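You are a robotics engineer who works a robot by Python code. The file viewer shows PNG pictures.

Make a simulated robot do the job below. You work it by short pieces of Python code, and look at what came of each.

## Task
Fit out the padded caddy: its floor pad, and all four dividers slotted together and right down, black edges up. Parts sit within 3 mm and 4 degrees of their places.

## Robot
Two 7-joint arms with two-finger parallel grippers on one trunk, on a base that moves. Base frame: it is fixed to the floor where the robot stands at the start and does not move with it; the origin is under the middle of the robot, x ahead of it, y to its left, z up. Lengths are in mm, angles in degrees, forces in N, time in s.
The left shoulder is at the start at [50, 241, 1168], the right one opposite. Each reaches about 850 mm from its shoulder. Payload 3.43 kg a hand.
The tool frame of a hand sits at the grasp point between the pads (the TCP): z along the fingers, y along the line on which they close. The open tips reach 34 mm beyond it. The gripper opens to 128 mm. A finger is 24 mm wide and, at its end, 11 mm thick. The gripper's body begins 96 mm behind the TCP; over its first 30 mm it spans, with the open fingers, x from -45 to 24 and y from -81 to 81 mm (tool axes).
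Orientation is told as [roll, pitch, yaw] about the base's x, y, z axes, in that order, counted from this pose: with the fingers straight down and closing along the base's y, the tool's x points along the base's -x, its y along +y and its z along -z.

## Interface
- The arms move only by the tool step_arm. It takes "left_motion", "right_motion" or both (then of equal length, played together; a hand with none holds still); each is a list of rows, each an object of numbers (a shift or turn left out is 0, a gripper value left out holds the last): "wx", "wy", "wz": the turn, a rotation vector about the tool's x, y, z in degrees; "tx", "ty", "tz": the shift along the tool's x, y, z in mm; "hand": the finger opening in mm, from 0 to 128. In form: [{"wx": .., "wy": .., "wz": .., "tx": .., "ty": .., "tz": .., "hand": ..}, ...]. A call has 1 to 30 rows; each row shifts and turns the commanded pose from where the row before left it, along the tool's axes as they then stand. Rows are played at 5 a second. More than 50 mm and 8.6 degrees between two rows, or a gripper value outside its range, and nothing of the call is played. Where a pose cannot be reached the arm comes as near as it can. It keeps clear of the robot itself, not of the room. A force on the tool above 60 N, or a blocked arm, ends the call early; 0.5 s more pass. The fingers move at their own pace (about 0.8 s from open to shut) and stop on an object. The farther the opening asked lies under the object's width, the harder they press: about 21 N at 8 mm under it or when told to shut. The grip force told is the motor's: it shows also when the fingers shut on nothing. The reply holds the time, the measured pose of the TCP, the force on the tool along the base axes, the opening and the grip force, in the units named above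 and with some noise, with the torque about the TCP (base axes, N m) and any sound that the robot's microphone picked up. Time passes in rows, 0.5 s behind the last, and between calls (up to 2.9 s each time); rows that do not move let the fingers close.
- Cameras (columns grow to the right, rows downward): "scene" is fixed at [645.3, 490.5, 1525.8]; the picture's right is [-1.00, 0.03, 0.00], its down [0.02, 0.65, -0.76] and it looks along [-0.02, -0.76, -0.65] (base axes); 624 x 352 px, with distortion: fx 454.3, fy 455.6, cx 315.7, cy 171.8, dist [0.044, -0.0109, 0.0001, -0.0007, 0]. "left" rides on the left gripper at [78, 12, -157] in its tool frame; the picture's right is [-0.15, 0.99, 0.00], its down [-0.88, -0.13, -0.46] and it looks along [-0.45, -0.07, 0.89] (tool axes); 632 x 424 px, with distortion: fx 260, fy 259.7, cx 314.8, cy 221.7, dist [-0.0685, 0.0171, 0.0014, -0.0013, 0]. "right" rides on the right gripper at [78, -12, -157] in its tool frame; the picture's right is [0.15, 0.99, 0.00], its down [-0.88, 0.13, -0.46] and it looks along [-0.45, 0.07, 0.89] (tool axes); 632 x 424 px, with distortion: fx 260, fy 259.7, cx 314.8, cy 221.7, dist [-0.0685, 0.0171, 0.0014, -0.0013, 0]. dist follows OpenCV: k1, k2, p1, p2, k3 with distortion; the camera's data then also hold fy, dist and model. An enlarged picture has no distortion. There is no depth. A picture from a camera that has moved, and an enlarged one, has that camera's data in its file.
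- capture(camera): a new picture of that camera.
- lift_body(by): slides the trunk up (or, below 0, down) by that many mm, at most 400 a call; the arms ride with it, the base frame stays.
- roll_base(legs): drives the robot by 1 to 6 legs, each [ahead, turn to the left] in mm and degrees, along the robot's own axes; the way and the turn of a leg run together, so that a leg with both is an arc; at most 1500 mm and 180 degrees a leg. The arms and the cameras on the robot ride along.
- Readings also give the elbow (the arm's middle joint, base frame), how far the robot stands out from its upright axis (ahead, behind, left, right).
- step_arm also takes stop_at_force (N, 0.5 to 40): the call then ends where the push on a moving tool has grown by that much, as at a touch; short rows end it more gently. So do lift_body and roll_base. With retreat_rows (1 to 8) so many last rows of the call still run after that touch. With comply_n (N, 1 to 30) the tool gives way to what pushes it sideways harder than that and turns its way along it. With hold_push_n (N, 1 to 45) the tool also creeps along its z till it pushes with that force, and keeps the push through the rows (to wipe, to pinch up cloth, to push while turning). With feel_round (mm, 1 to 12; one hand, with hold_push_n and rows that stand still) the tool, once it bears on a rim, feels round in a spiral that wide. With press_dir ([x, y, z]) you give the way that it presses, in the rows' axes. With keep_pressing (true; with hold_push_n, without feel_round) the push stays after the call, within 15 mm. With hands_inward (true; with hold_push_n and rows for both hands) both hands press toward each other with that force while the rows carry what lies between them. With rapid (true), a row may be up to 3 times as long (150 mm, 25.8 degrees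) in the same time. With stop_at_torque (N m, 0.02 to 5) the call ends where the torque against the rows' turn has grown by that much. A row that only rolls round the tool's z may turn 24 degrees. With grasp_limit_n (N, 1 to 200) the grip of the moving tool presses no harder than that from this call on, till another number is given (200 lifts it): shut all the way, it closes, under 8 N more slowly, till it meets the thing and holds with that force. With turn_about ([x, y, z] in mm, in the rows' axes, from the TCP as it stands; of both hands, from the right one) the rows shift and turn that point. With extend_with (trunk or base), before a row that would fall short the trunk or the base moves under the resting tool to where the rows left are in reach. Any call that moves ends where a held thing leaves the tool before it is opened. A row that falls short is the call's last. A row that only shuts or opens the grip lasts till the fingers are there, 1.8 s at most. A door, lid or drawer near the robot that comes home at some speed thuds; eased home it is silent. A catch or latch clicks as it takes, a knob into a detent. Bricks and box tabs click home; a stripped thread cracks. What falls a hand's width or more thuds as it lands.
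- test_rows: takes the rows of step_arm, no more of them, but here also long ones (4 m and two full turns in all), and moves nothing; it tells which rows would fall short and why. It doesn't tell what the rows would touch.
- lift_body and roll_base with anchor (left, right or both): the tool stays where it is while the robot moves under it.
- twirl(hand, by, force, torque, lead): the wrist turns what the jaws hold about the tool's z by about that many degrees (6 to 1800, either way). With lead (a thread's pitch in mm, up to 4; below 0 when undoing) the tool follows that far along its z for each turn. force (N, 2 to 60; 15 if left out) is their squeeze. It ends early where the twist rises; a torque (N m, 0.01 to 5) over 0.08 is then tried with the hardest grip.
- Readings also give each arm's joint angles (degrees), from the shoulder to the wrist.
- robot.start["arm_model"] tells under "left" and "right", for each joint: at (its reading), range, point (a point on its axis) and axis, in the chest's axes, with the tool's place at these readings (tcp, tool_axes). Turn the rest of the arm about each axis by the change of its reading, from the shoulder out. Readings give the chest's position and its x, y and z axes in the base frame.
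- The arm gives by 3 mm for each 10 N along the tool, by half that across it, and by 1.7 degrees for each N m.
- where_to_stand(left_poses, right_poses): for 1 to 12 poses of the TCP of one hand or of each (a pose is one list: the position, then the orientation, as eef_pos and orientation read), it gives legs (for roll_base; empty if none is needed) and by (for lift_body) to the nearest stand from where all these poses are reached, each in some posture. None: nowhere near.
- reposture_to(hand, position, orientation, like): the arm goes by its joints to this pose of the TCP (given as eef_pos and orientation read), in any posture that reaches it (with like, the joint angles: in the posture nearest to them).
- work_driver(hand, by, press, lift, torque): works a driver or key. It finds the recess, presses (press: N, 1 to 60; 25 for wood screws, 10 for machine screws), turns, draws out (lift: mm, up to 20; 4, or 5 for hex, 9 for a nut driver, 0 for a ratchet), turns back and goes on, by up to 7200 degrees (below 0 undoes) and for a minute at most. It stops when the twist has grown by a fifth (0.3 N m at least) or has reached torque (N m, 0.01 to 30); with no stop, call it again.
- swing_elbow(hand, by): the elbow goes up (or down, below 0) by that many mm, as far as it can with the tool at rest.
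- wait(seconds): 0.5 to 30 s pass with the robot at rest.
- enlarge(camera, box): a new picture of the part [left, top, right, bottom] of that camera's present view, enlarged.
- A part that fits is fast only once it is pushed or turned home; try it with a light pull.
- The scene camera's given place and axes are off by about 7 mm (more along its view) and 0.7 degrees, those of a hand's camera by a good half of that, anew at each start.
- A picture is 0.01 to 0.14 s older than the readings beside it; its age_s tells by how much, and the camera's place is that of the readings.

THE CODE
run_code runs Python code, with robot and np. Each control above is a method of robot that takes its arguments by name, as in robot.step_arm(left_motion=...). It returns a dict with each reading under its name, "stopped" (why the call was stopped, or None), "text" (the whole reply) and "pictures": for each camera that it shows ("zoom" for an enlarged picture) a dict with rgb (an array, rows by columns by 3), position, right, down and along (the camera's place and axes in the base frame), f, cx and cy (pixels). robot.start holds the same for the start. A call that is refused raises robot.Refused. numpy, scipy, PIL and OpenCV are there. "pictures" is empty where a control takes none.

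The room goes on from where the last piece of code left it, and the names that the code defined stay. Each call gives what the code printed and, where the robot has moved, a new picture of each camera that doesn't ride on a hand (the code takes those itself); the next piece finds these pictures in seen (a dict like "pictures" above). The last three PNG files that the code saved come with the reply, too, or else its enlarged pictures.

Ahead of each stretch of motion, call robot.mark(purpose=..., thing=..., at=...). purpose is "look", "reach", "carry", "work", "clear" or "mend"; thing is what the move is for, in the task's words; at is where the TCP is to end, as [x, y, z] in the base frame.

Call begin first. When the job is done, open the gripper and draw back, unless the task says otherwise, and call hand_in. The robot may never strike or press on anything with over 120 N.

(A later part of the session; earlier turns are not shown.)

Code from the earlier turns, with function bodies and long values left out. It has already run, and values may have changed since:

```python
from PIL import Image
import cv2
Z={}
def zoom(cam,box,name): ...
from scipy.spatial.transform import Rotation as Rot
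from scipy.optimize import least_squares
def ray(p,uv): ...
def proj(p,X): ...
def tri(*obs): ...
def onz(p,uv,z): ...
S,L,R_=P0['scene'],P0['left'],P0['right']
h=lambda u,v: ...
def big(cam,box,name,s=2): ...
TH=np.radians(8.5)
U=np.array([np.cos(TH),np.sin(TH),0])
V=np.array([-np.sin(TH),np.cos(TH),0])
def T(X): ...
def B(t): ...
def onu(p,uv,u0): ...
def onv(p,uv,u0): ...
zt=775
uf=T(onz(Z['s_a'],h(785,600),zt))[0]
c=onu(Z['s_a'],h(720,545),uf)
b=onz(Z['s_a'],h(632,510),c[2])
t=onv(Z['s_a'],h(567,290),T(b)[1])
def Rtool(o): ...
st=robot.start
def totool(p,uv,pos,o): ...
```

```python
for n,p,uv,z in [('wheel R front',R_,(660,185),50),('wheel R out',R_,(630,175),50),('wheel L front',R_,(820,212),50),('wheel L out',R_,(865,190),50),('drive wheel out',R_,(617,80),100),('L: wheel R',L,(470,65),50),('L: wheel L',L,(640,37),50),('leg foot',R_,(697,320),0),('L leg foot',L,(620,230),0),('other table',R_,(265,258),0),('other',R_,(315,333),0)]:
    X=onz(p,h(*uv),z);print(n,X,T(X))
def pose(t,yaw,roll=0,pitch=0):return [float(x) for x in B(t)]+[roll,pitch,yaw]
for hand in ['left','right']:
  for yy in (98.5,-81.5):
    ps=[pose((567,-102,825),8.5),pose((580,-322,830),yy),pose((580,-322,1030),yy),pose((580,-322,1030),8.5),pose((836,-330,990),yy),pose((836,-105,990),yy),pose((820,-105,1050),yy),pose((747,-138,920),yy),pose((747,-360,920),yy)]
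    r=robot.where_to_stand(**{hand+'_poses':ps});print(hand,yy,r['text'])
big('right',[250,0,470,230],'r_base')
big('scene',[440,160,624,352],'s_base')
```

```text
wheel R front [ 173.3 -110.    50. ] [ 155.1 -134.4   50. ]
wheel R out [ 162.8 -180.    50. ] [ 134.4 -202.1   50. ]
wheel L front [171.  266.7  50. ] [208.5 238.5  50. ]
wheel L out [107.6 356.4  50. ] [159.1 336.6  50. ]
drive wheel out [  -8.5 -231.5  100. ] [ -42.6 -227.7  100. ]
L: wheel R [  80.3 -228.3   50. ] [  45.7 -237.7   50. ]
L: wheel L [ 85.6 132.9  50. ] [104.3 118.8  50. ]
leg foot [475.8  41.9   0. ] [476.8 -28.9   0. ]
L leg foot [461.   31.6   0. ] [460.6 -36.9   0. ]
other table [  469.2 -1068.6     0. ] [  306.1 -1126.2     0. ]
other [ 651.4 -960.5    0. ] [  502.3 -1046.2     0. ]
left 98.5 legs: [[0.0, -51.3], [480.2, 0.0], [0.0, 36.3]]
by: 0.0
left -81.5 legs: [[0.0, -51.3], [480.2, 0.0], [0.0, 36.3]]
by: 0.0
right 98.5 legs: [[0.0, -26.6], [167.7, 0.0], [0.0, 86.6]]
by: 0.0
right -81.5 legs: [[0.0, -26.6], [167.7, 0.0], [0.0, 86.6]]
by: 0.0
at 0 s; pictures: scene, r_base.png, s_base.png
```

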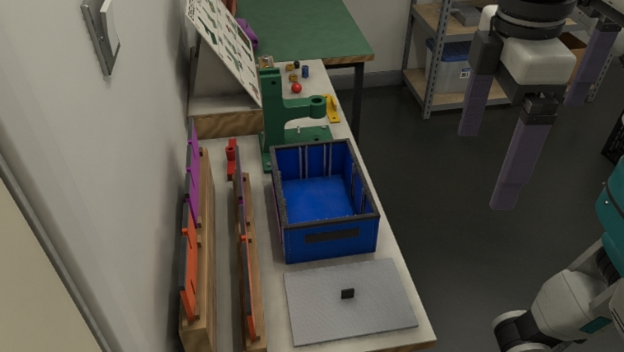

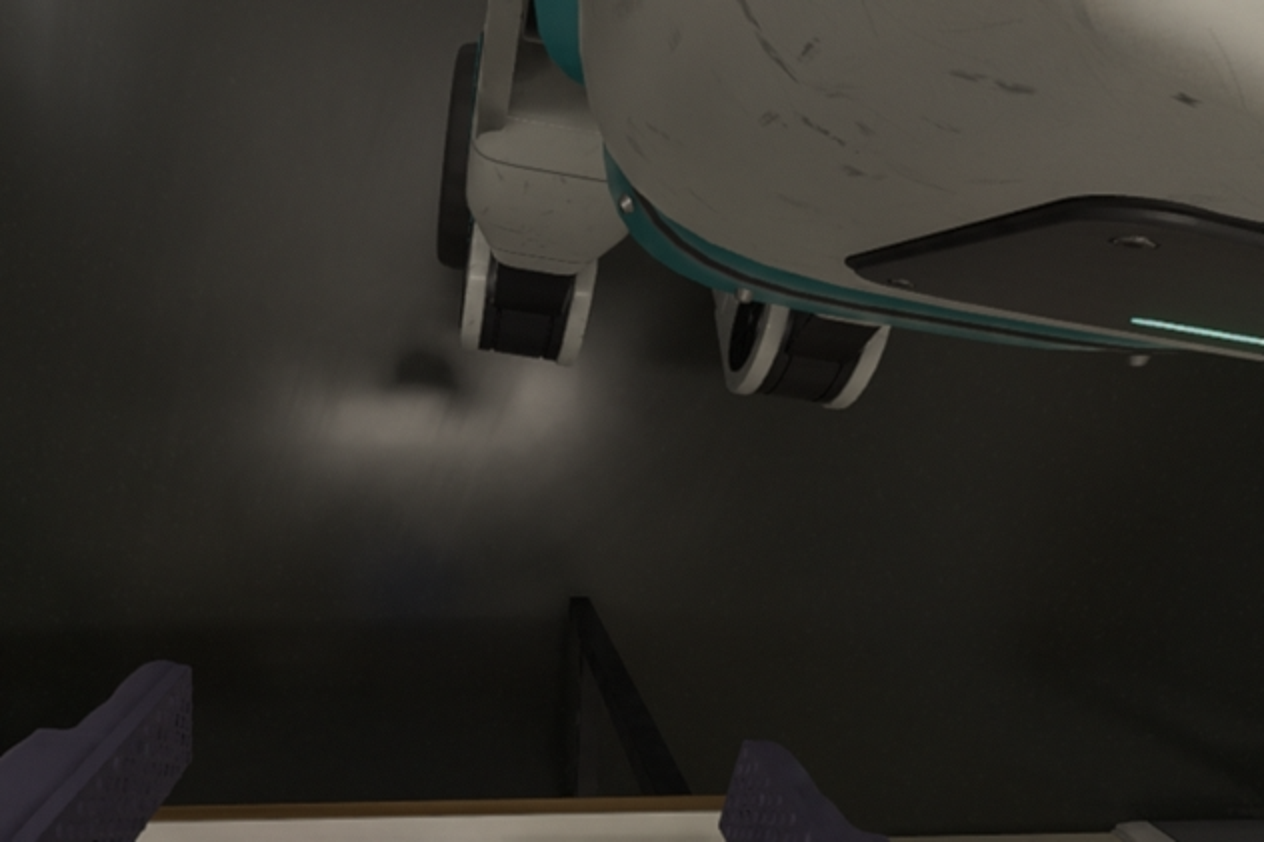

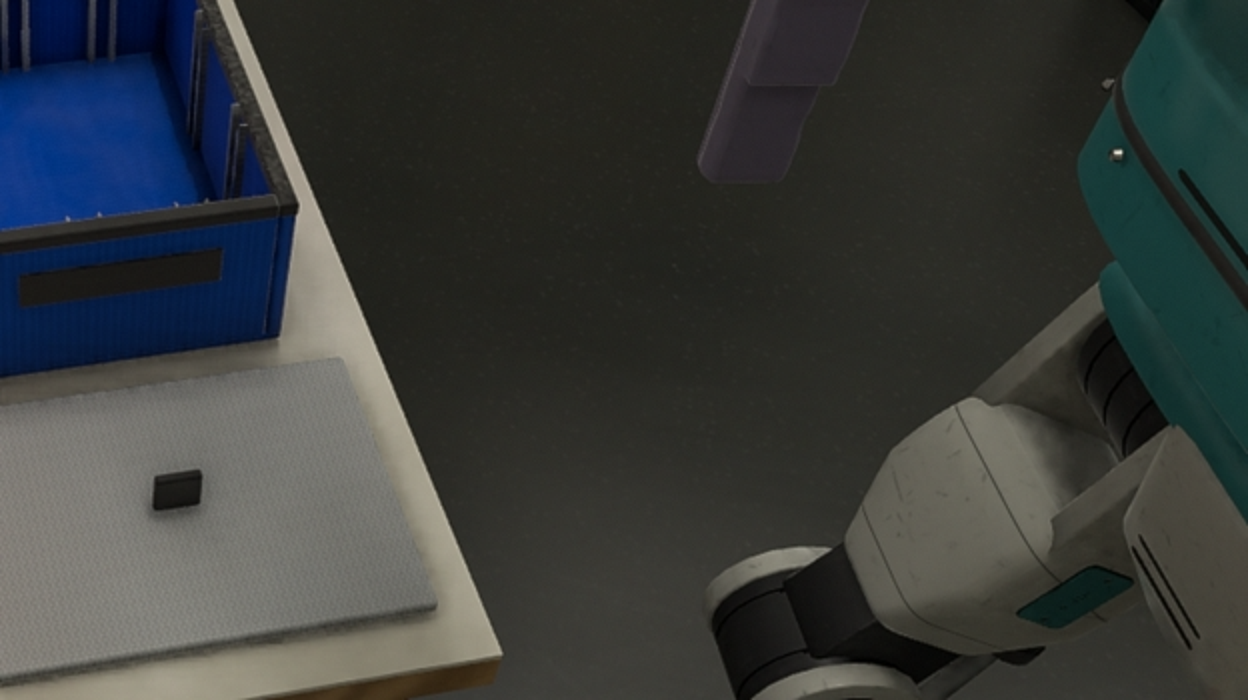

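```python
print('knee R',tri((R_,h(660,183)),(L,h(470,64)),(S,h(990,675))))
print('knee L',tri((R_,h(820,208)),(L,h(640,35))))
print('waist',tri((Z['r_base'],h(626,204)),(Z['s_base'],h(1108,84))),tri((Z['r_base'],h(744,296)),(Z['s_base'],h(1108,84))),tri((Z['r_base'],h(1138,361)),(Z['s_base'],h(1117,155))))
AM=robot.start['arm_model']
def fk(hand,q):
    m=AM[hand];Rm=np.eye(3);t=np.zeros(3);pts=[]
    for i in range(7):
        a=np.array(m['axis'][i]);p=np.array(m['point'][i])
        pts.append(Rm@p+t)
        Ri=Rot.from_rotvec(a/np.linalg.norm(a)*np.radians(q[i]-m['at'][i])).as_matrix()
        t=t+Rm@(p-Ri@p);Rm=Rm@Ri
    return Rm@np.array(m['tcp'])+t,Rm@np.array(m['tool_axes']).T,pts
def ik(hand,pos,Rm,q0,base):
    bx,by,bh,bz=base
    Rb=Rot.from_euler('z',bh,degrees=True).as_matrix()
    p=Rb.T@(np.array(pos)-[bx,by,bz]);Rt=Rb.T@Rm
    rg=np.array(AM[hand]['range'],float)
    q0=np.clip(q0,rg[:,0]+1.1,rg[:,1]-1.1)
    def f(q):
        a,b,_=fk(hand,q)
        return np.r_[a-p,Rot.from_matrix(b@Rt.T).as_rotvec()*300,(q-q0)*0.01]
    s=least_squares(f,q0,bounds=(rg[:,0]+1,rg[:,1]-1),max_nfev=60)
    return s.x,np.linalg.norm(s.fun[:6])
for hand,ub,vb,hd in [('right',220,-30,8.5),('right',200,-30,25),('right',190,-30,40)]:
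  bb=B((ub,vb,0));base=(bb[0],bb[1],hd,1200)
  for yy in (98.5,-81.5):
    q=np.array(AM[hand]['at']);print(hand,ub,vb,hd,yy)
    for t,y in [((567,-102,1000),8.5),((567,-102,825),8.5),((580,-322,1030),yy),((580,-322,830),yy),((836,-330,990),yy),((836,-105,990),yy),((747,-138,920),yy),((580,-322,1030),8.5)]:
        q,e=ik(hand,B(t),Rtool([0,0,y]),q,base);print('  ',t,y,q.round(0),round(e,1))
```

```text
knee R (array([ 164.9, -132. ,  423.8]), [7.4, 11.5, 8.6])
knee L (array([171. , 114.2, 482.9]), [3.7, 3.7])
waist (array([ 114.6, -122.1,  963.5]), [9.4, 9.4]) (array([142.7, -83.9, 997.3]), [5.0, 5.0]) (array([ 170.3,    9.4, 1040.8]), [23.3, 23.3])
right 220 -30 8.5 98.5
   (567, -102, 1000) 8.5 [ 92.  28. -85. 119. -85.  94. -89.] 0.0
   (567, -102, 825) 8.5 [  75.   27. -101.  113. -109.   79.  -91.] 0.0
   (580, -322, 1030) 98.5 [  82.   52.  -64.  140.  -83.  114. -171.] 123.1
   (580, -322, 830) 98.5 [ 107.   44. -146.  130. -121.   55. -171.] 76.0
   (836, -330, 990) 98.5 [ 123.   31. -146.  109. -110.   45. -171.] 203.9
   (836, -105, 990) 98.5 [ 121.    8. -138.   99.  -90.   42. -171.] 168.2
   (747, -138, 920) 98.5 [ 122.    8. -146.  108.  -91.   34. -171.] 113.0
   (580, -322, 1030) 8.5 [ 149.   58. -146.  124.  -68.   74. -131.] 0.0
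right 220 -30 8.5 -81.5
   (567, -102, 1000) 8.5 [ 92.  28. -85. 119. -85.  94. -89.] 0.0
   (567, -102, 825) 8.5 [  75.   27. -101.  113. -109.   79.  -91.] 0.0
   (580, -322, 1030) -81.5 [ 98.  70. -85. 124. -81.  98. -35.] 0.0
   (580, -322, 830) -81.5 [  75.   67. -100.  120. -107.   73.  -34.] 0.0
   (836, -330, 990) -81.5 [ 92.  31. -88.  50. -91.  93. -70.] 0.0
   (836, -105, 990) -81.5 [ 92.   2. -88.  38. -91.  93. -55.] 0.0
   (747, -138, 920) -81.5 [ 85.  23. -90.  79. -94.  87. -34.] 0.0
   (580, -322, 1030) 8.5 [  93.   69.  -79.  124.  -82.  100. -124.] 0.0
right 200 -30 25 98.5
   (567, -102, 1000) 8.5 [ 90.  50. -82. 131. -85.  96. -82.] 0.0
   (567, -102, 825) 8.5 [  71.   48.  -98.  124. -113.   79.  -84.] 0.0
   (580, -322, 1030) 98.5 [  78.   72.  -57.  143.  -77.  114. -171.] 117.6
   (580, -322, 830) 98.5 [ 103.   70. -146.  136. -129.   65. -171.] 84.8
   (836, -330, 990) 98.5 [ 125.   53. -146.  114. -110.   62. -171.] 206.7
   (836, -105, 990) 98.5 [ 127.   27. -146.  106.  -90.   46. -171.] 149.3
   (747, -138, 920) 98.5 [ 122.   33. -146.  115.  -95.   48. -171.] 95.9
   (580, -322, 1030) 8.5 [ 136.   97. -118.  133.  -82.  106. -125.] 0.0
right 200 -30 25 -81.5
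   (567, -102, 1000) 8.5 [ 90.  50. -82. 131. -85.  96. -82.] 0.0
   (567, -102, 825) 8.5 [  71.   48.  -98.  124. -113.   79.  -84.] 0.0
   (580, -322, 1030) -81.5 [ 91.  96. -76. 133. -80. 101. -36.] 0.0
   (580, -322, 830) -81.5 [  69.   91.  -99.  128. -109.   66.  -33.] 0.0
   (836, -330, 990) -81.5 [ 91.  59. -86.  69. -91.  94. -64.] 0.0
   (836, -105, 990) -81.5 [ 91.  32. -87.  64. -91.  94. -42.] 0.0
   (747, -138, 920) -81.5 [ 84.  48. -89.  94. -94.  86. -28.] 0.0
   (580, -322, 1030) 8.5 [  95.   96.  -79.  133.  -80.  102. -126.] 0.0
right 190 -30 40 98.5
   (567, -102, 1000) 8.5 [ 90.  73. -81. 142. -83.  96. -79.] 0.0
   (567, -102, 825) 8.5 [  67.   69.  -99.  135. -118.   75.  -78.] 0.0
   (580, -322, 1030) 98.5 [ 136.   92. -114.  143.  -71.  114. -171.] 135.4
   (580, -322, 830) 98.5 [ -27.  131.  -46.  133. -130.   11. -171.] 0.0
   (836, -330, 990) 98.5 [ -45.  146.  -40.   71. -163.  -59. -118.] 40.9
   (836, -105, 990) 98.5 [ -43.  146.  -17.   87. -163.  -41. -108.] 132.9
   (747, -138, 920) 98.5 [ -39.  146.  -20.  113. -163.  -15. -113.] 95.9
   (580, -322, 1030) 8.5 [  -6.  146.  -67.  135. -163.  -12.  -56.] 121.3
right 190 -30 40 -81.5
   (567, -102, 1000) 8.5 [ 90.  73. -81. 142. -83.  96. -79.] 0.0
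   (567, -102, 825) 8.5 [  67.   69.  -99.  135. -118.   75.  -78.] 0.0
   (580, -322, 1030) -81.5 [ 84. 126. -70. 138. -77.  97. -45.] 0.0
   (580, -322, 830) -81.5 [  73.  115. -111.  133. -111.   59.  -37.] 0.0
   (836, -330, 990) -81.5 [ 96.  85. -92.  80. -90.  94. -63.] 0.0
   (836, -105, 990) -81.5 [ 94.  59. -91.  81. -88.  93. -36.] 0.0
   (747, -138, 920) -81.5 [ 88.  73. -95. 106. -93.  83. -25.] 0.0
   (580, -322, 1030) 8.5 [ 101.  123.  -80.  138.  -80.  107. -133.] 0.0
at 0 s; pictures: none, as the robot has not moved
```

```python
def rows_between(poses):
    rows=[]
    for (p0,R0),(p1,R1) in zip(poses[:-1],poses[1:]):
        t=R0.T@(p1-p0);w=Rot.from_matrix(R0.T@R1).as_rotvec(degrees=True)
        rows.append(dict(tx=float(t[0]),ty=float(t[1]),tz=float(t[2]),wx=float(w[0]),wy=float(w[1]),wz=float(w[2])))
    return rows
def Ry(yaw,lean=0):
    # lean>0: top of the tool leans away from the wall
    return Rot.from_rotvec(-V*np.radians(lean)).as_matrix()@Rtool([0,0,yaw])
seqs=[[((567,-102,950),8.5,0),((567,-102,825),8.5,0),((567,-102,980),8.5,0),((580,-322,980),-81.5,0),((580,-322,830),-81.5,0),((580,-322,1050),-81.5,0),((825,-330,1060),-81.5,6),((830,-330,990),-81.5,6),((825,-330,1060),-81.5,6),((555,-322,1040),-81.5,0),((555,-322,890),-81.5,0),((555,-322,1000),-81.5,0),((825,-105,1060),-81.5,6),((836,-80,990),-81.5,0),((825,-105,1060),-81.5,6),((580,-270,1030),8.5,0),((580,-270,890),8.5,0)],
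[((747,-138,1030),-81.5,0),((747,-138,920),-81.5,0),((747,-360,1030),-81.5,0),((747,-360,920),-81.5,0),((580,-370,1030),8.5,0),((580,-370,890),8.5,0)]]
for ub,vb,hd in [(190,-30,33),(190,0,33),(200,20,33),(180,0,38)]:
    bb=B((ub,vb,0));Rb=Rot.from_euler('z',hd,degrees=True).as_matrix()
    for seq in seqs:
        poses=[(np.array(st['right_eef_pos']),Rtool(st['right_orientation']))]+[(Rb.T@(B(t)-bb),Rb.T@Ry(y,l)) for t,y,l in seq]
        r=robot.test_rows(right_motion=rows_between(poses));print(ub,vb,hd,r['text'])
```

```text
190 -30 33 every row is in reach
190 -30 33 every row is in reach
190 0 33 every row is in reach
190 0 33 every row is in reach
200 20 33 every row is in reach
200 20 33 every row is in reach
180 0 38 every row is in reach
180 0 38 every row is in reach
at 0 s; pictures: scene
```

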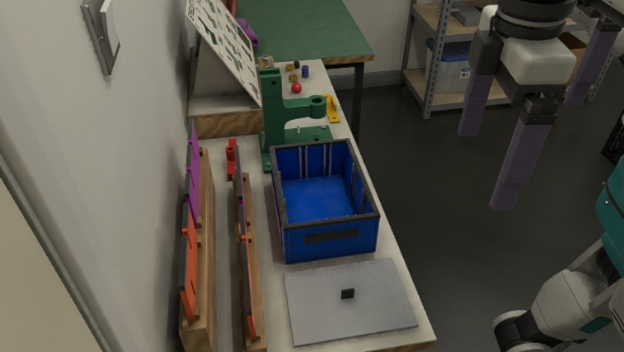

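```python
ub,vb,hd=181,28,35
bb=B((ub,vb,0));Rb=Rot.from_euler('z',hd,degrees=True).as_matrix()
ok=True
for seq in seqs:
    poses=[(np.array(st['right_eef_pos']),Rtool(st['right_orientation']))]+[(Rb.T@(B(t)-bb),Rb.T@Ry(y,l)) for t,y,l in seq]
    r=robot.test_rows(right_motion=rows_between(poses));print(r['text']);ok&='every row' in r['text']
if ok:
    robot.mark(purpose='reach',thing='floor pad',at=[float(x) for x in bb+Rb@np.array(st['right_eef_pos'])])
    r=robot.roll_base(legs=[[186,35]]);print(r['text'])
    p=robot.capture(camera='right')['pictures']['right']
    Image.fromarray(p['rgb']).resize((1264,848),Image.LANCZOS).save('right.png')
```

```text
every row is in reach
every row is in reach
clock: 2.4
left_eef_pos: [500.4, 353.9, 1196.5]
left_orientation: [0.0, -0.1, 35.2]
left_contact_force: [-0.1, 0.1, 0.5]
left_moment: [-0.01, -0.02, 0.02]
left_width: 127.9
left_grip_force: 0.1
left_joint angles: [127.7, 16.1, -95.2, 76.8, -55.6, 103.1, -116.8]
left_elbow: [232.5, 473.5, 1353.0]
right_eef_pos: [479.1, 67.4, 1186.6]
right_orientation: [0.1, 0.0, 35.1]
right_contact_force: [0.2, -0.3, -0.3]
right_moment: [-0.02, -0.02, 0.01]
right_width: 128.0
right_grip_force: 0.1
right_joint angles: [115.6, 41.0, -60.6, 120.9, -45.7, 115.1, -84.4]
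right_elbow: [640.3, -142.6, 1285.1]
trunk travel left (down, up): [-339.0, 62.0]
robot x, y, heading: [174.5, 57.2, 35.1]
stands out: [483.0, 280.0, 371.0, 501.0]
chest position: [175.4, 55.2, 1168.2]
chest axes: [[0.8168, 0.577, -0.0001], [-0.577, 0.8168, -0.0001], [0.0, 0.0001, 1.0]]
at 2 s; pictures: scene, right.png
```

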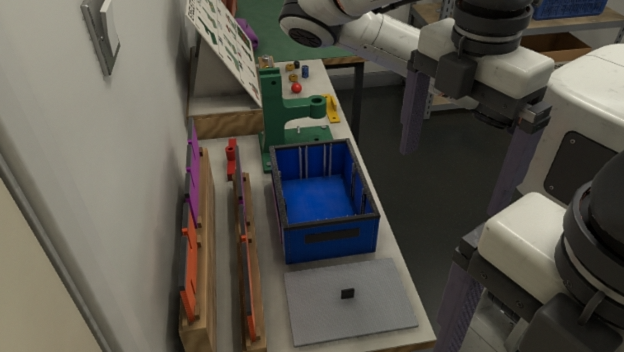

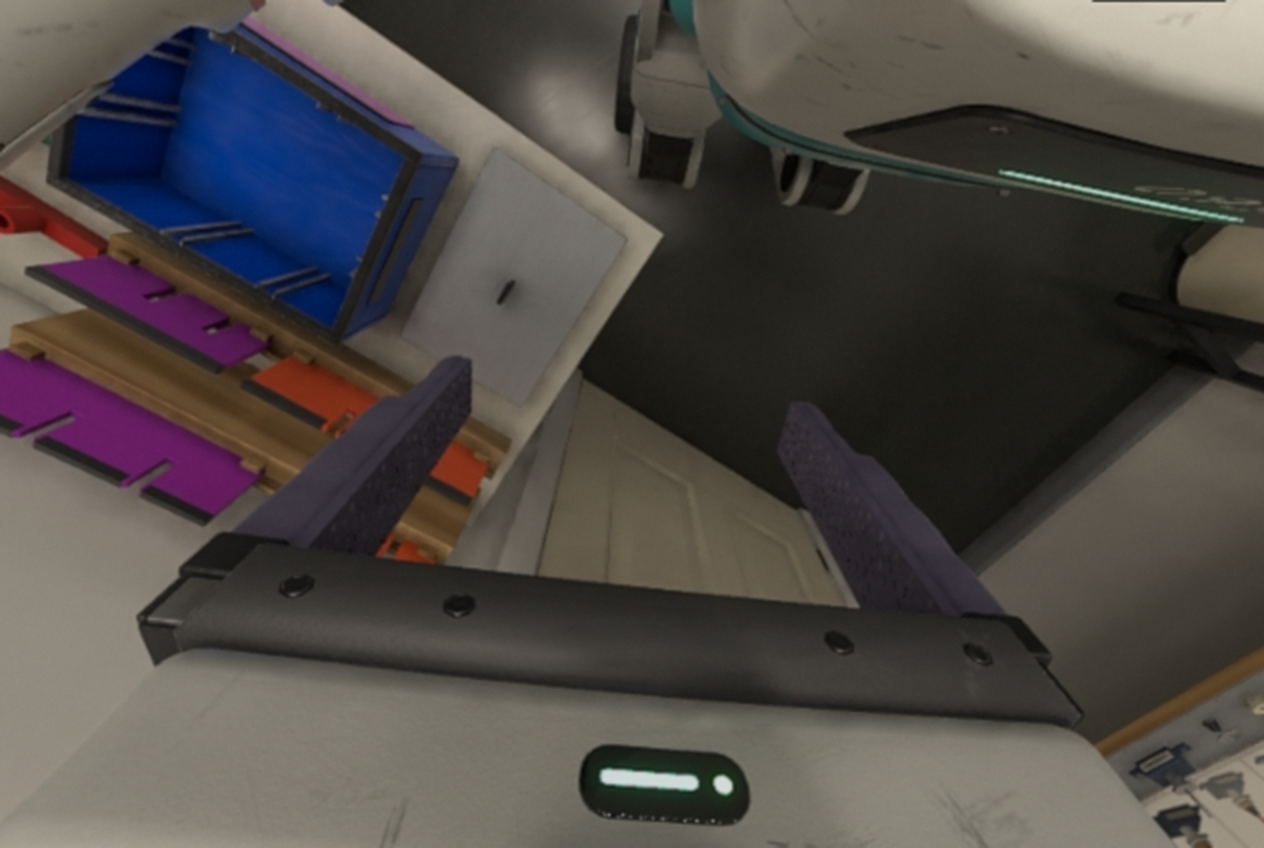

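```python
import time
M={}
def snap(name,cam='right',n=4,ymax=424,F=1040,xr=(0,632)):
    W,H=(632,424) if cam!='scene' else (624,352)
    tw,thh=W/n,H/n
    tiles=[]
    xs=np.linspace(xr[0],min(xr[1],W)-tw,int(np.ceil((min(xr[1],W)-xr[0])/tw*1.12)))
    ys=np.linspace(0,min(ymax,H)-thh,int(np.ceil(min(ymax,H)/thh*1.12)))
    for y in ys:
        for x in xs:
            tiles.append(robot.enlarge(camera=cam,box=[int(x),int(y),int(x+tw),int(y+thh)])['pictures']['zoom'])
    f0=260 if cam!='scene' else 454
    cx,cy=int(F/f0*W*0.56),int(F/f0*H*0.58)
    acc=np.zeros((2*cy,2*cx,3),np.float32);wt=np.zeros((2*cy,2*cx),np.float32)
    for p in tiles:
        s=F/p['f'];A=np.array([[s,0,cx-s*p['cx']],[0,s,cy-s*p['cy']]])
        hh,ww=p['rgb'].shape[:2]
        w=np.minimum.outer(np.minimum(np.arange(hh),np.arange(hh)[::-1]),np.minimum(np.arange(ww),np.arange(ww)[::-1])).astype(np.float32)
        w=cv2.warpAffine(w,A,(2*cx,2*cy));im=cv2.warpAffine(p['rgb'],A,(2*cx,2*cy),flags=cv2.INTER_CUBIC,borderMode=cv2.BORDER_REPLICATE)
        acc+=im*w[...,None];wt+=w
    img=(acc/np.maximum(wt,1e-6)[...,None]).clip(0,255).astype(np.uint8)
    Rm=np.mean([[p['right'],p['down'],p['along']] for p in tiles],0);u_,_,v_=np.linalg.svd(Rm);Rm=u_@v_
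    m=dict(rgb=img,f=float(F),cx=cx,cy=cy,position=np.mean([p['position'] for p in tiles],0),right=Rm[0],down=Rm[1],along=Rm[2],cam=cam)
    M[name]=m
    print(name,len(tiles),img.shape,m['position'].round(1),np.std([p['position'] for p in tiles],0).round(2))
    return m
def show(name,box=None,out=None,size=1300,pts=None,lines=None,gamma=0.75,grid=True):
    img=M[name]['rgb']
    if box is None:box=[0,0,img.shape[1],img.shape[0]]
    x0,y0,x1,y1=[int(b) for b in box];s=size/max(x1-x0,y1-y0)
    A=np.array([[s,0,-s*x0],[0,s,-s*y0]])
    src=cv2.GaussianBlur(img,(0,0),0.4/s) if s<0.8 else img
    im=cv2.warpAffine(src,A,(int((x1-x0)*s),int((y1-y0)*s)),flags=cv2.INTER_CUBIC)
    im=(255*(im/255.)**gamma).astype(np.uint8)
    if grid:
        stp=[g for g in (10,20,50,100,200,500) if g*s>=70][0]
        for x in range(-(-x0//stp)*stp,x1,stp):
            cv2.line(im,(int((x-x0)*s),0),(int((x-x0)*s),8),(255,255,0),1);cv2.putText(im,str(x),(int((x-x0)*s)-15,22),0,0.42,(255,255,0),1)
        for y in range(-(-y0//stp)*stp,y1,stp):
            cv2.line(im,(0,int((y-y0)*s)),(8,int((y-y0)*s)),(255,255,0),1);cv2.putText(im,str(y),(10,int((y-y0)*s)+4),0,0.42,(255,255,0),1)
    q=lambda p:(int(round((p[0]-x0)*s*16)),int(round((p[1]-y0)*s*16)))
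    if pts is not None:
        for p in pts:cv2.circle(im,q(p),48,(0,255,0),1,cv2.LINE_AA,4)
    if lines is not None:
        for a,b in lines:
            if np.abs(np.r_[a,b]).max()<2e4:cv2.line(im,q(a),q(b),(0,255,0),1,cv2.LINE_AA,4)
    Image.fromarray(im).save((out or name)+'.png');print('shown',out or name,'origin',x0,y0,'scale',round(s,4))
t0=time.time()
snap('A',ymax=320)
print(time.time()-t0)
show('A',[0,0,1600,1600],size=1600)
p=robot.capture(camera='left')['pictures']['left']
Image.fromarray(p['rgb']).resize((1264,848),Image.LANCZOS).save('left.png')
```

```text
A 20 (1966, 2830, 3) [ 423.6   14.6 1342. ] [0. 0. 0.]
20.484397172927856
shown A origin 0 0 scale 1.0
at 2 s; pictures: A.png, left.png
```

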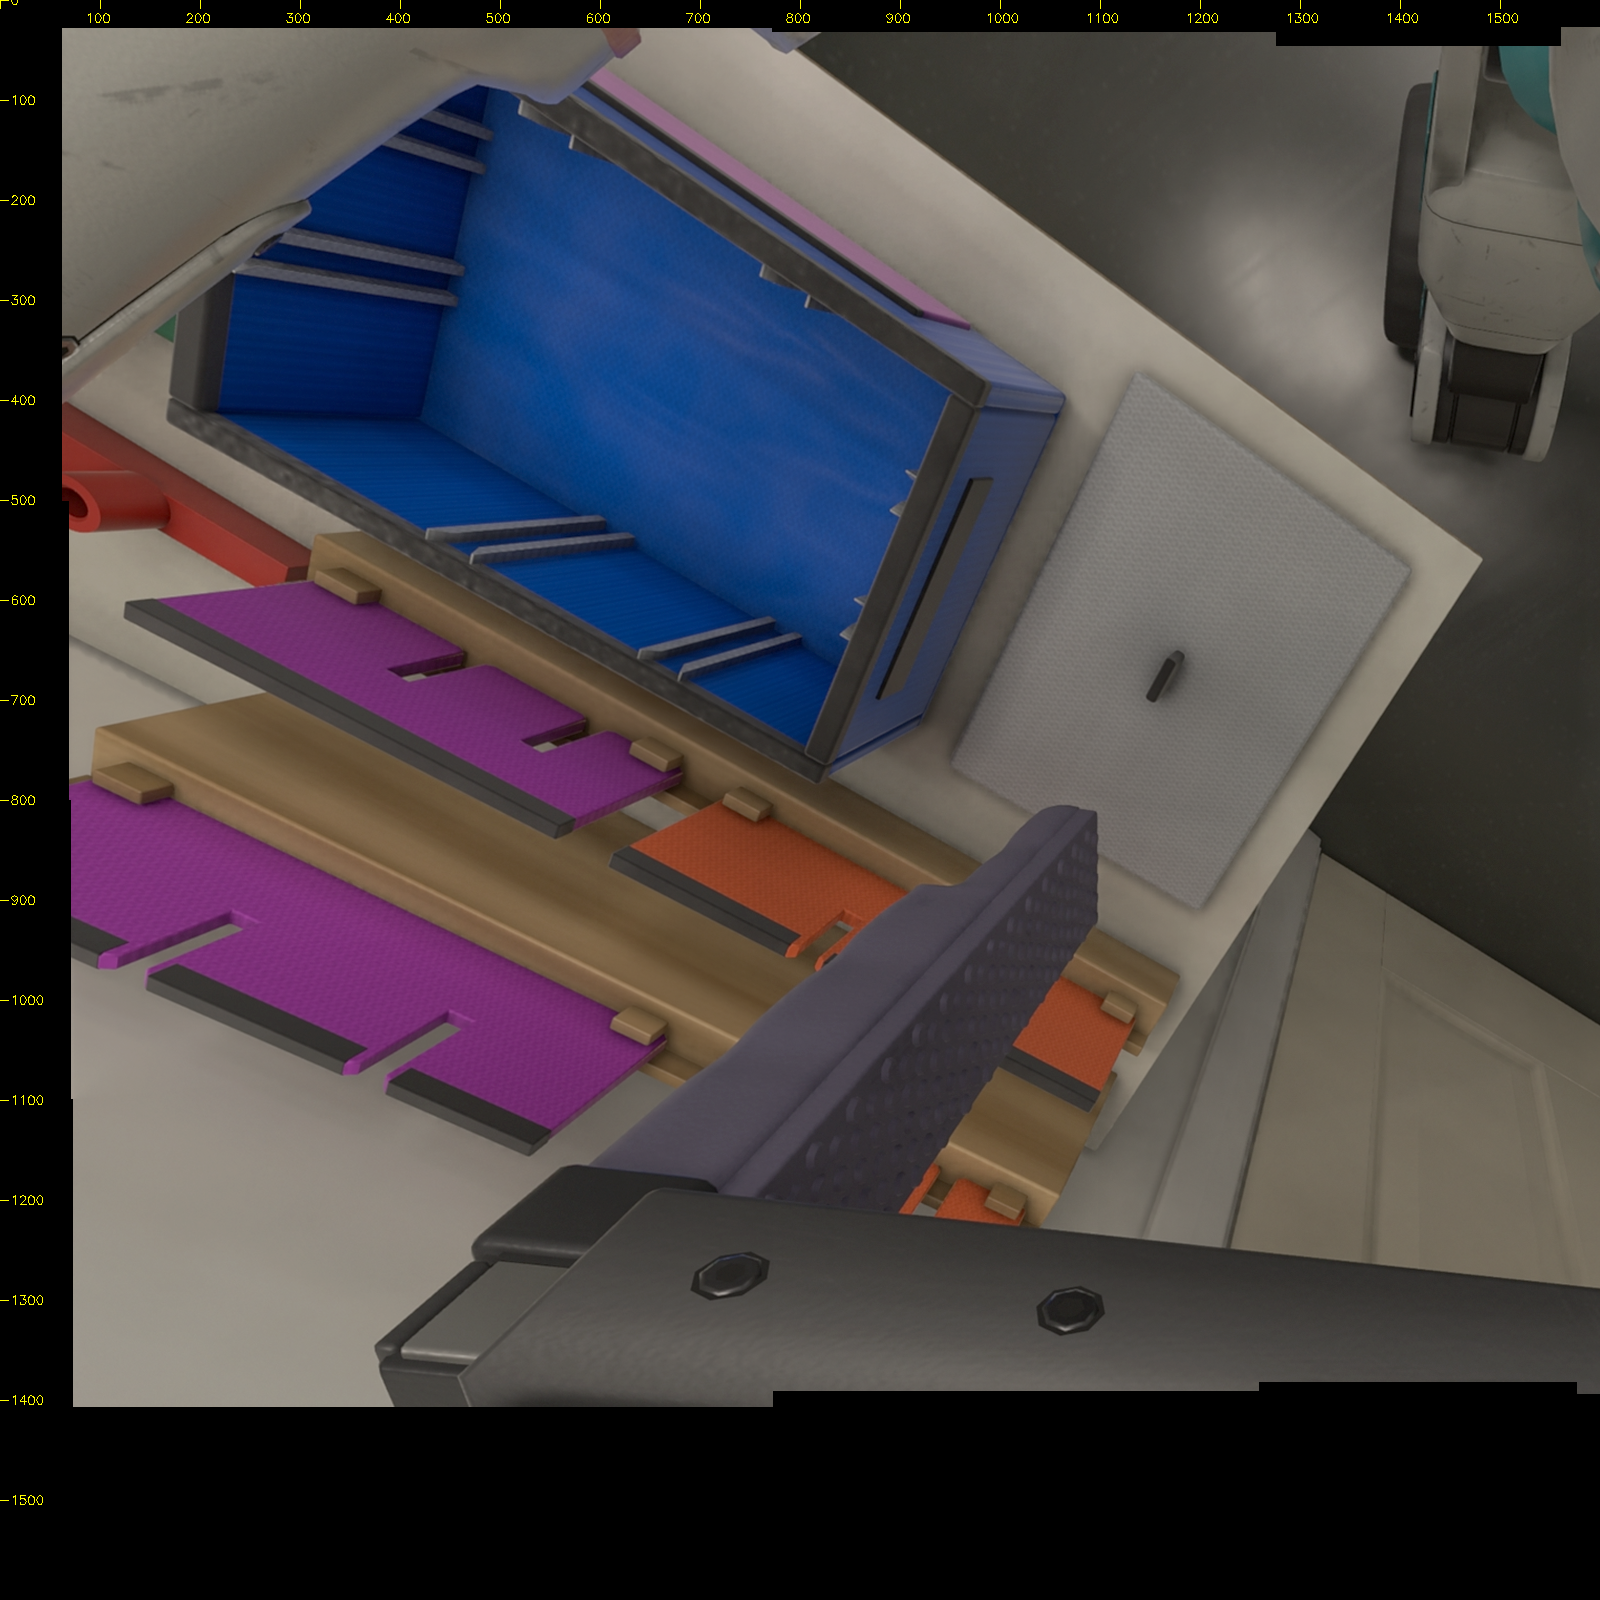

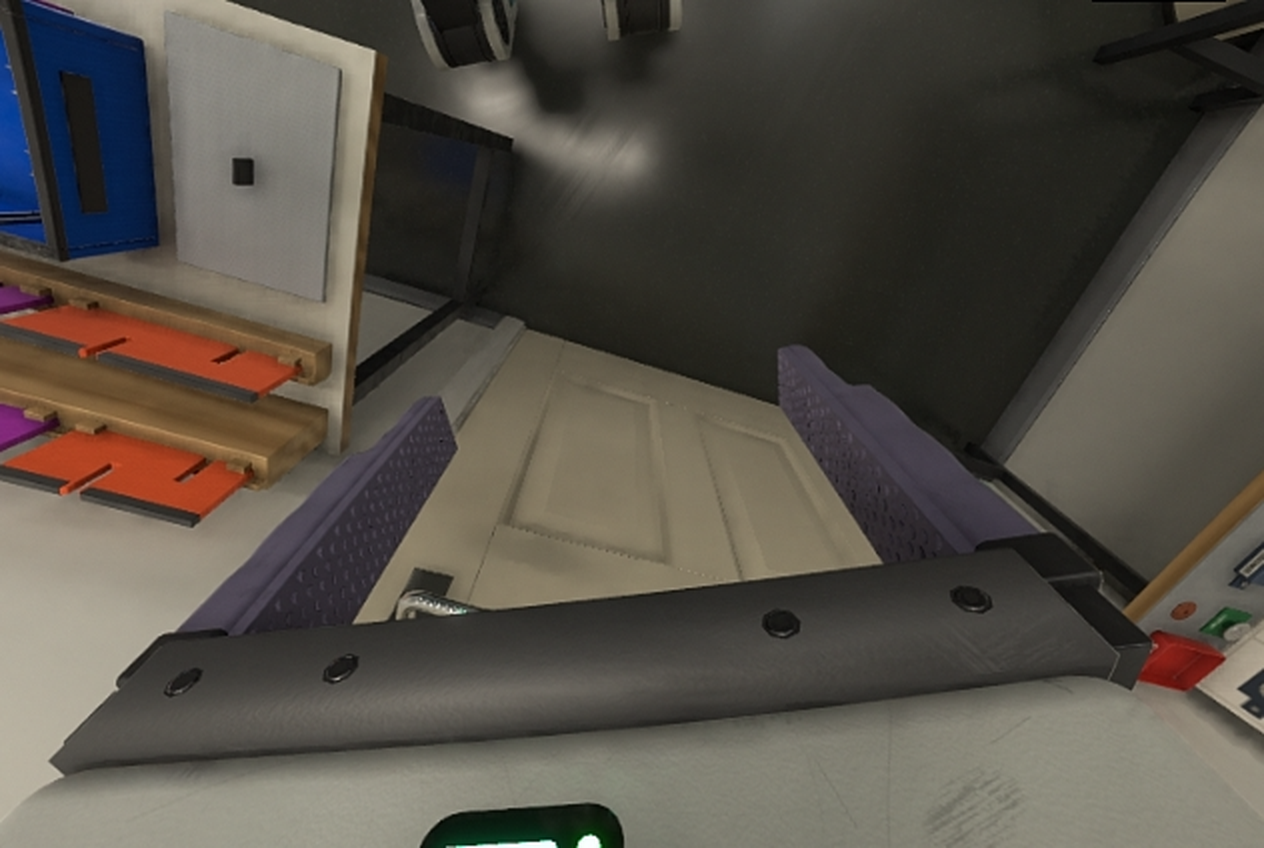

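```python
snap('LA',cam='left',ymax=320,xr=(0,440))
show('LA',[0,0,1400,1400],size=1400)
snap('S0',cam='scene',F=1816,xr=(60,460))
show('S0',[200,0,1900,1560],size=1700)
```

```text
LA 16 (1966, 2830, 3) [ 429.9  319.8 1352.7] [0. 0. 0.]
shown LA origin 0 0 scale 1.0
S0 15 (1632, 2794, 3) [ 645.3  490.5 1525.8] [0. 0. 0.]
shown S0 origin 200 0 scale 1.0
at 2 s; pictures: LA.png, S0.png
```

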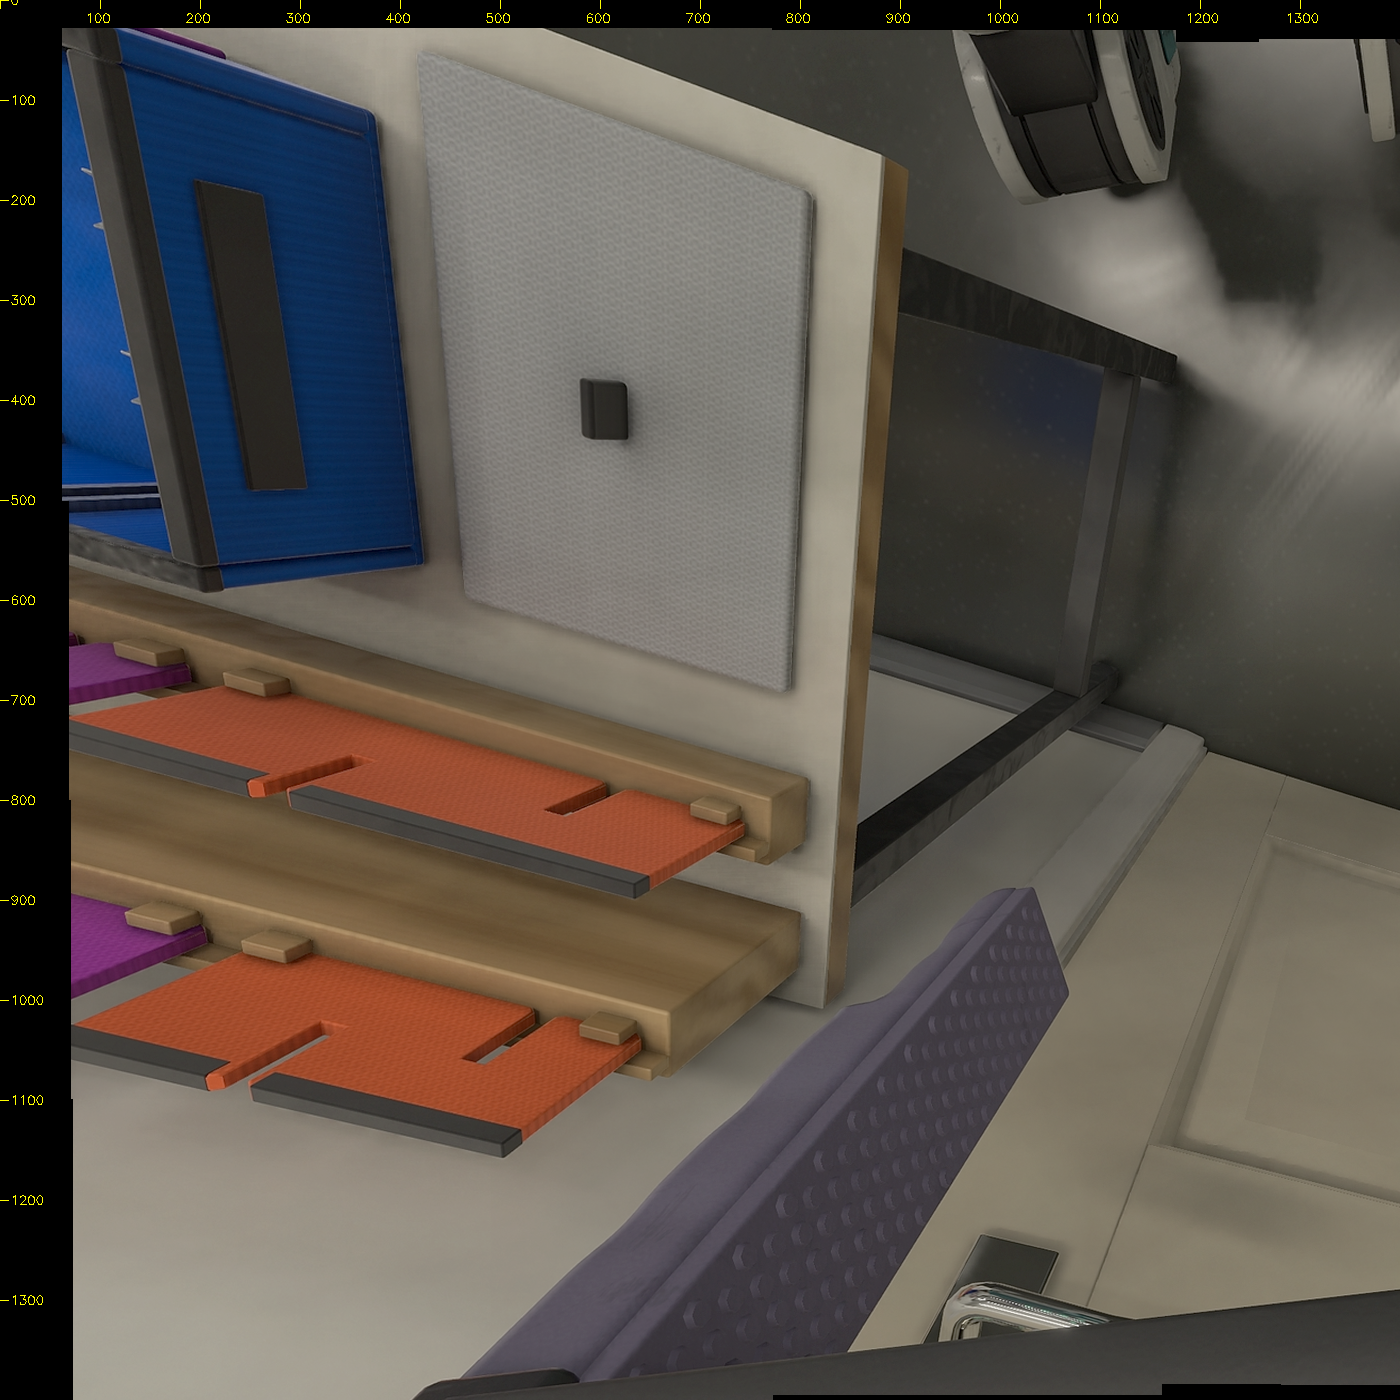

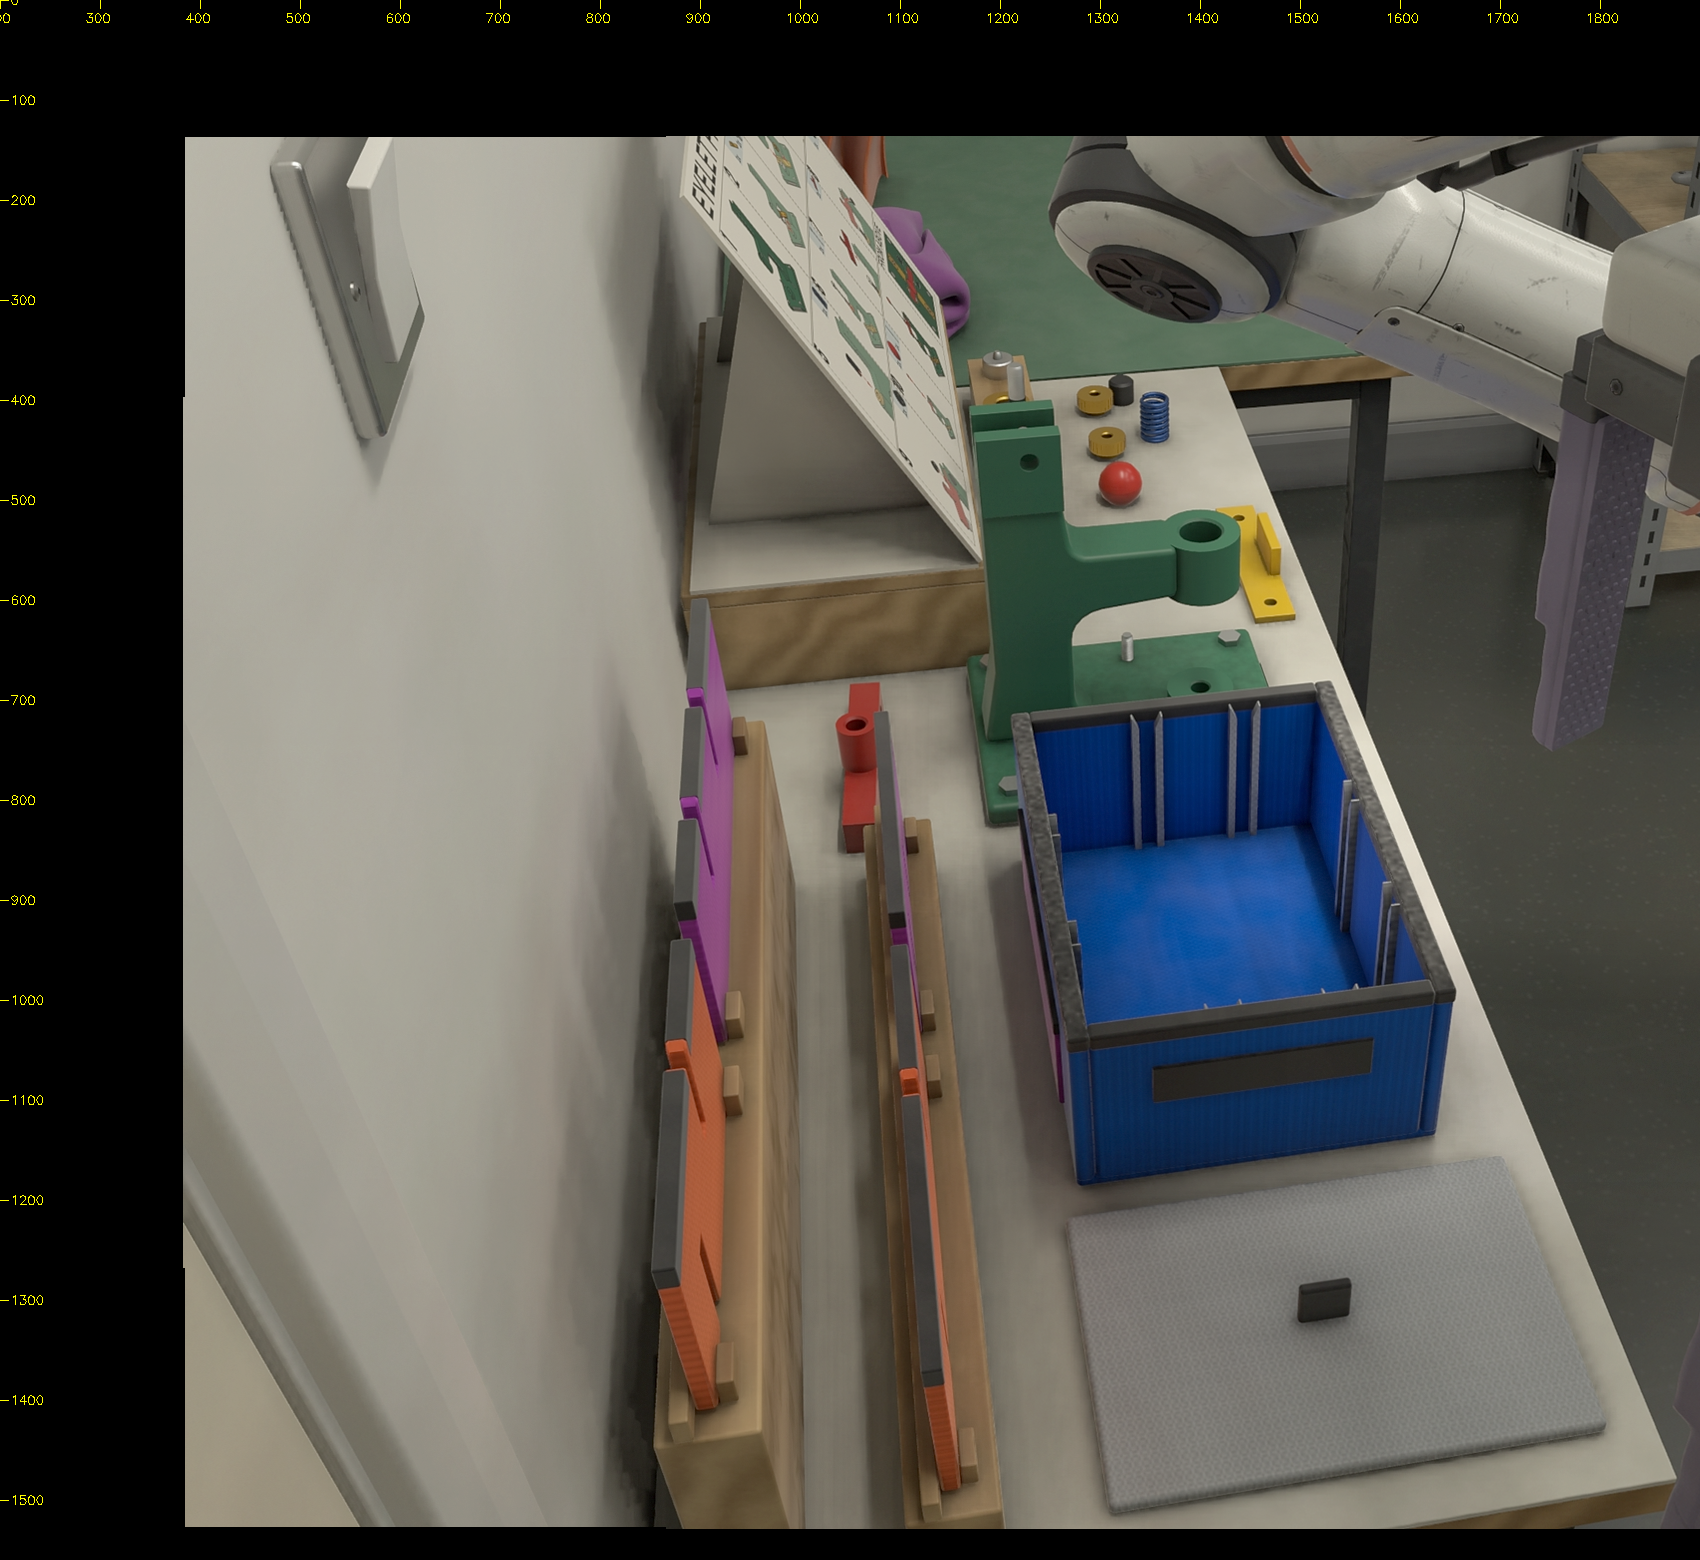

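```python
from scipy.spatial.transform import Slerp
from scipy.ndimage import gaussian_filter1d
last=r
CMD=[np.array(last['right_eef_pos']),Rtool(last['right_orientation'])]
WID=[128.]
def meas():return np.array(last['right_eef_pos']),Rtool(last['right_orientation'])
def plan(wps,v=40,w=7.5,blend=25,start=None,nmin=2):
    P=[start or tuple(CMD)]+list(wps)
    d=[max(np.linalg.norm(b[0]-a[0]),np.degrees(Rot.from_matrix(a[1].T@b[1]).magnitude())*v/w,1e-3) for a,b in zip(P[:-1],P[1:])]
    s=np.r_[0,np.cumsum(d)];N=2001;ss=np.linspace(0,s[-1],N)
    pos=np.stack([np.interp(ss,s,[p[0][k] for p in P]) for k in range(3)],1)
    rot=Slerp(s,Rot.from_matrix([p[1] for p in P]))(np.clip(ss,0,s[-1]))
    if len(P)>2 and blend>0:
        sg=blend/2/(s[-1]/N)
        def sm(a):
            e=np.r_[2*a[0]-a[:0:-1],a,2*a[-1]-a[-2::-1]];return gaussian_filter1d(e,sg,axis=0)[N-1:2*N-1]
        pos=sm(pos);r0=rot[N//2];rot=r0*Rot.from_rotvec(sm((r0.inv()*rot).as_rotvec()))
    n=nmin
    while True:
        k=np.arange(n);prof=np.minimum(1,np.minimum(k+1,n-k)/3.)
        if s[-1]/prof.sum()<=v:break
        n+=1
    idx=np.round(np.r_[0,np.cumsum(prof)]/prof.sum()*(N-1)).astype(int)
    return [(pos[i],rot[int(i)].as_matrix()) for i in idx]
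def rep(r):
    p=np.array(r['right_eef_pos']);f=np.array(r['right_contact_force'])
    print('t',r['clock'],'stopped:',r['stopped'],'| T',T(p),'ori',r['right_orientation'],'F',T(f),'M',r['right_moment'],'w',r['right_width'],r['right_grip_force'],'| cmd',T(CMD[0]),'chest z',r['chest position'][2],'elbow',T(r['right_elbow']),'q',r['right_joint angles'])
    for l in r['text'].split('\n'):
        if not l.startswith(('left_','right_eef','right_ori','right_contact_force:','right_moment:','right_width','right_grip','right_joint','right_elbow','clock','trunk','robot x','stands','chest')):print('   >',l)
def go(wps,hand=None,hspan=(0,0.8),still=0,test=True,v=40,w=7.5,blend=25,nmin=2,**kw):
    global last
    ps=plan(wps,v=v,w=w,blend=blend,nmin=nmin);rows=rows_between(ps);n=len(rows)
    if hand is not None:
        rows[int(hspan[0]*n)]['hand']=float(hand);WID[0]=hand
    rows+=[dict(tx=0.)]*still
    if test:
        t=robot.test_rows(right_motion=rows)
        if 'every row is in reach' not in t['text']:
            print(t['text']);raise RuntimeError('not in reach')
    last=robot.step_arm(right_motion=rows,**kw)
    CMD[0],CMD[1]=ps[-1]
    rep(last)
    if last['stopped']:CMD[0]=meas()[0]
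    return last
X=tri((M['A'],(1164,676)),(M['LA'],(586,408)),(Z['l_pad'],(320,251)),(Z['r_caddy'],(497,246)));print(X,T(X[0]))
tab=X[0]
robot.mark(purpose='reach',thing='floor pad',at=[float(tab[0]),float(tab[1]),822.])
go([(np.array([tab[0],tab[1],1030]),Ry(8.5))],hand=36)
snap('B',ymax=320);M['B']['tool']=meas()
show('B',[0,0,2000,1400],size=2000)
```

```text
(array([577.5, -13.3, 820.3]), [7.1, 7.8, 4.6, 4.8]) [569.2 -98.5 820.3]
t 4.4 stopped: None | T [ 569.5  -99.9 1028.9] ori [0.0, 0.0, 8.6] F [ 0.5 -1.   0. ] M [-0.03, 0.02, 0.01] w 36.1 0.1 | cmd [ 569.2  -98.5 1030. ] chest z 1168.1 elbow [ 543.8 -390.  1192.8] q [104.9, 76.6, -82.1, 136.6, -71.0, 102.6, -91.1]
   > right joints allow a turn about the tool's z of: [260.0, -80.0]
B 20 (1966, 2830, 3) [ 504.4  -35.3 1186.4] [0. 0. 0.]
shown B origin 0 0 scale 1.0
at 4 s; pictures: scene, B.png
```

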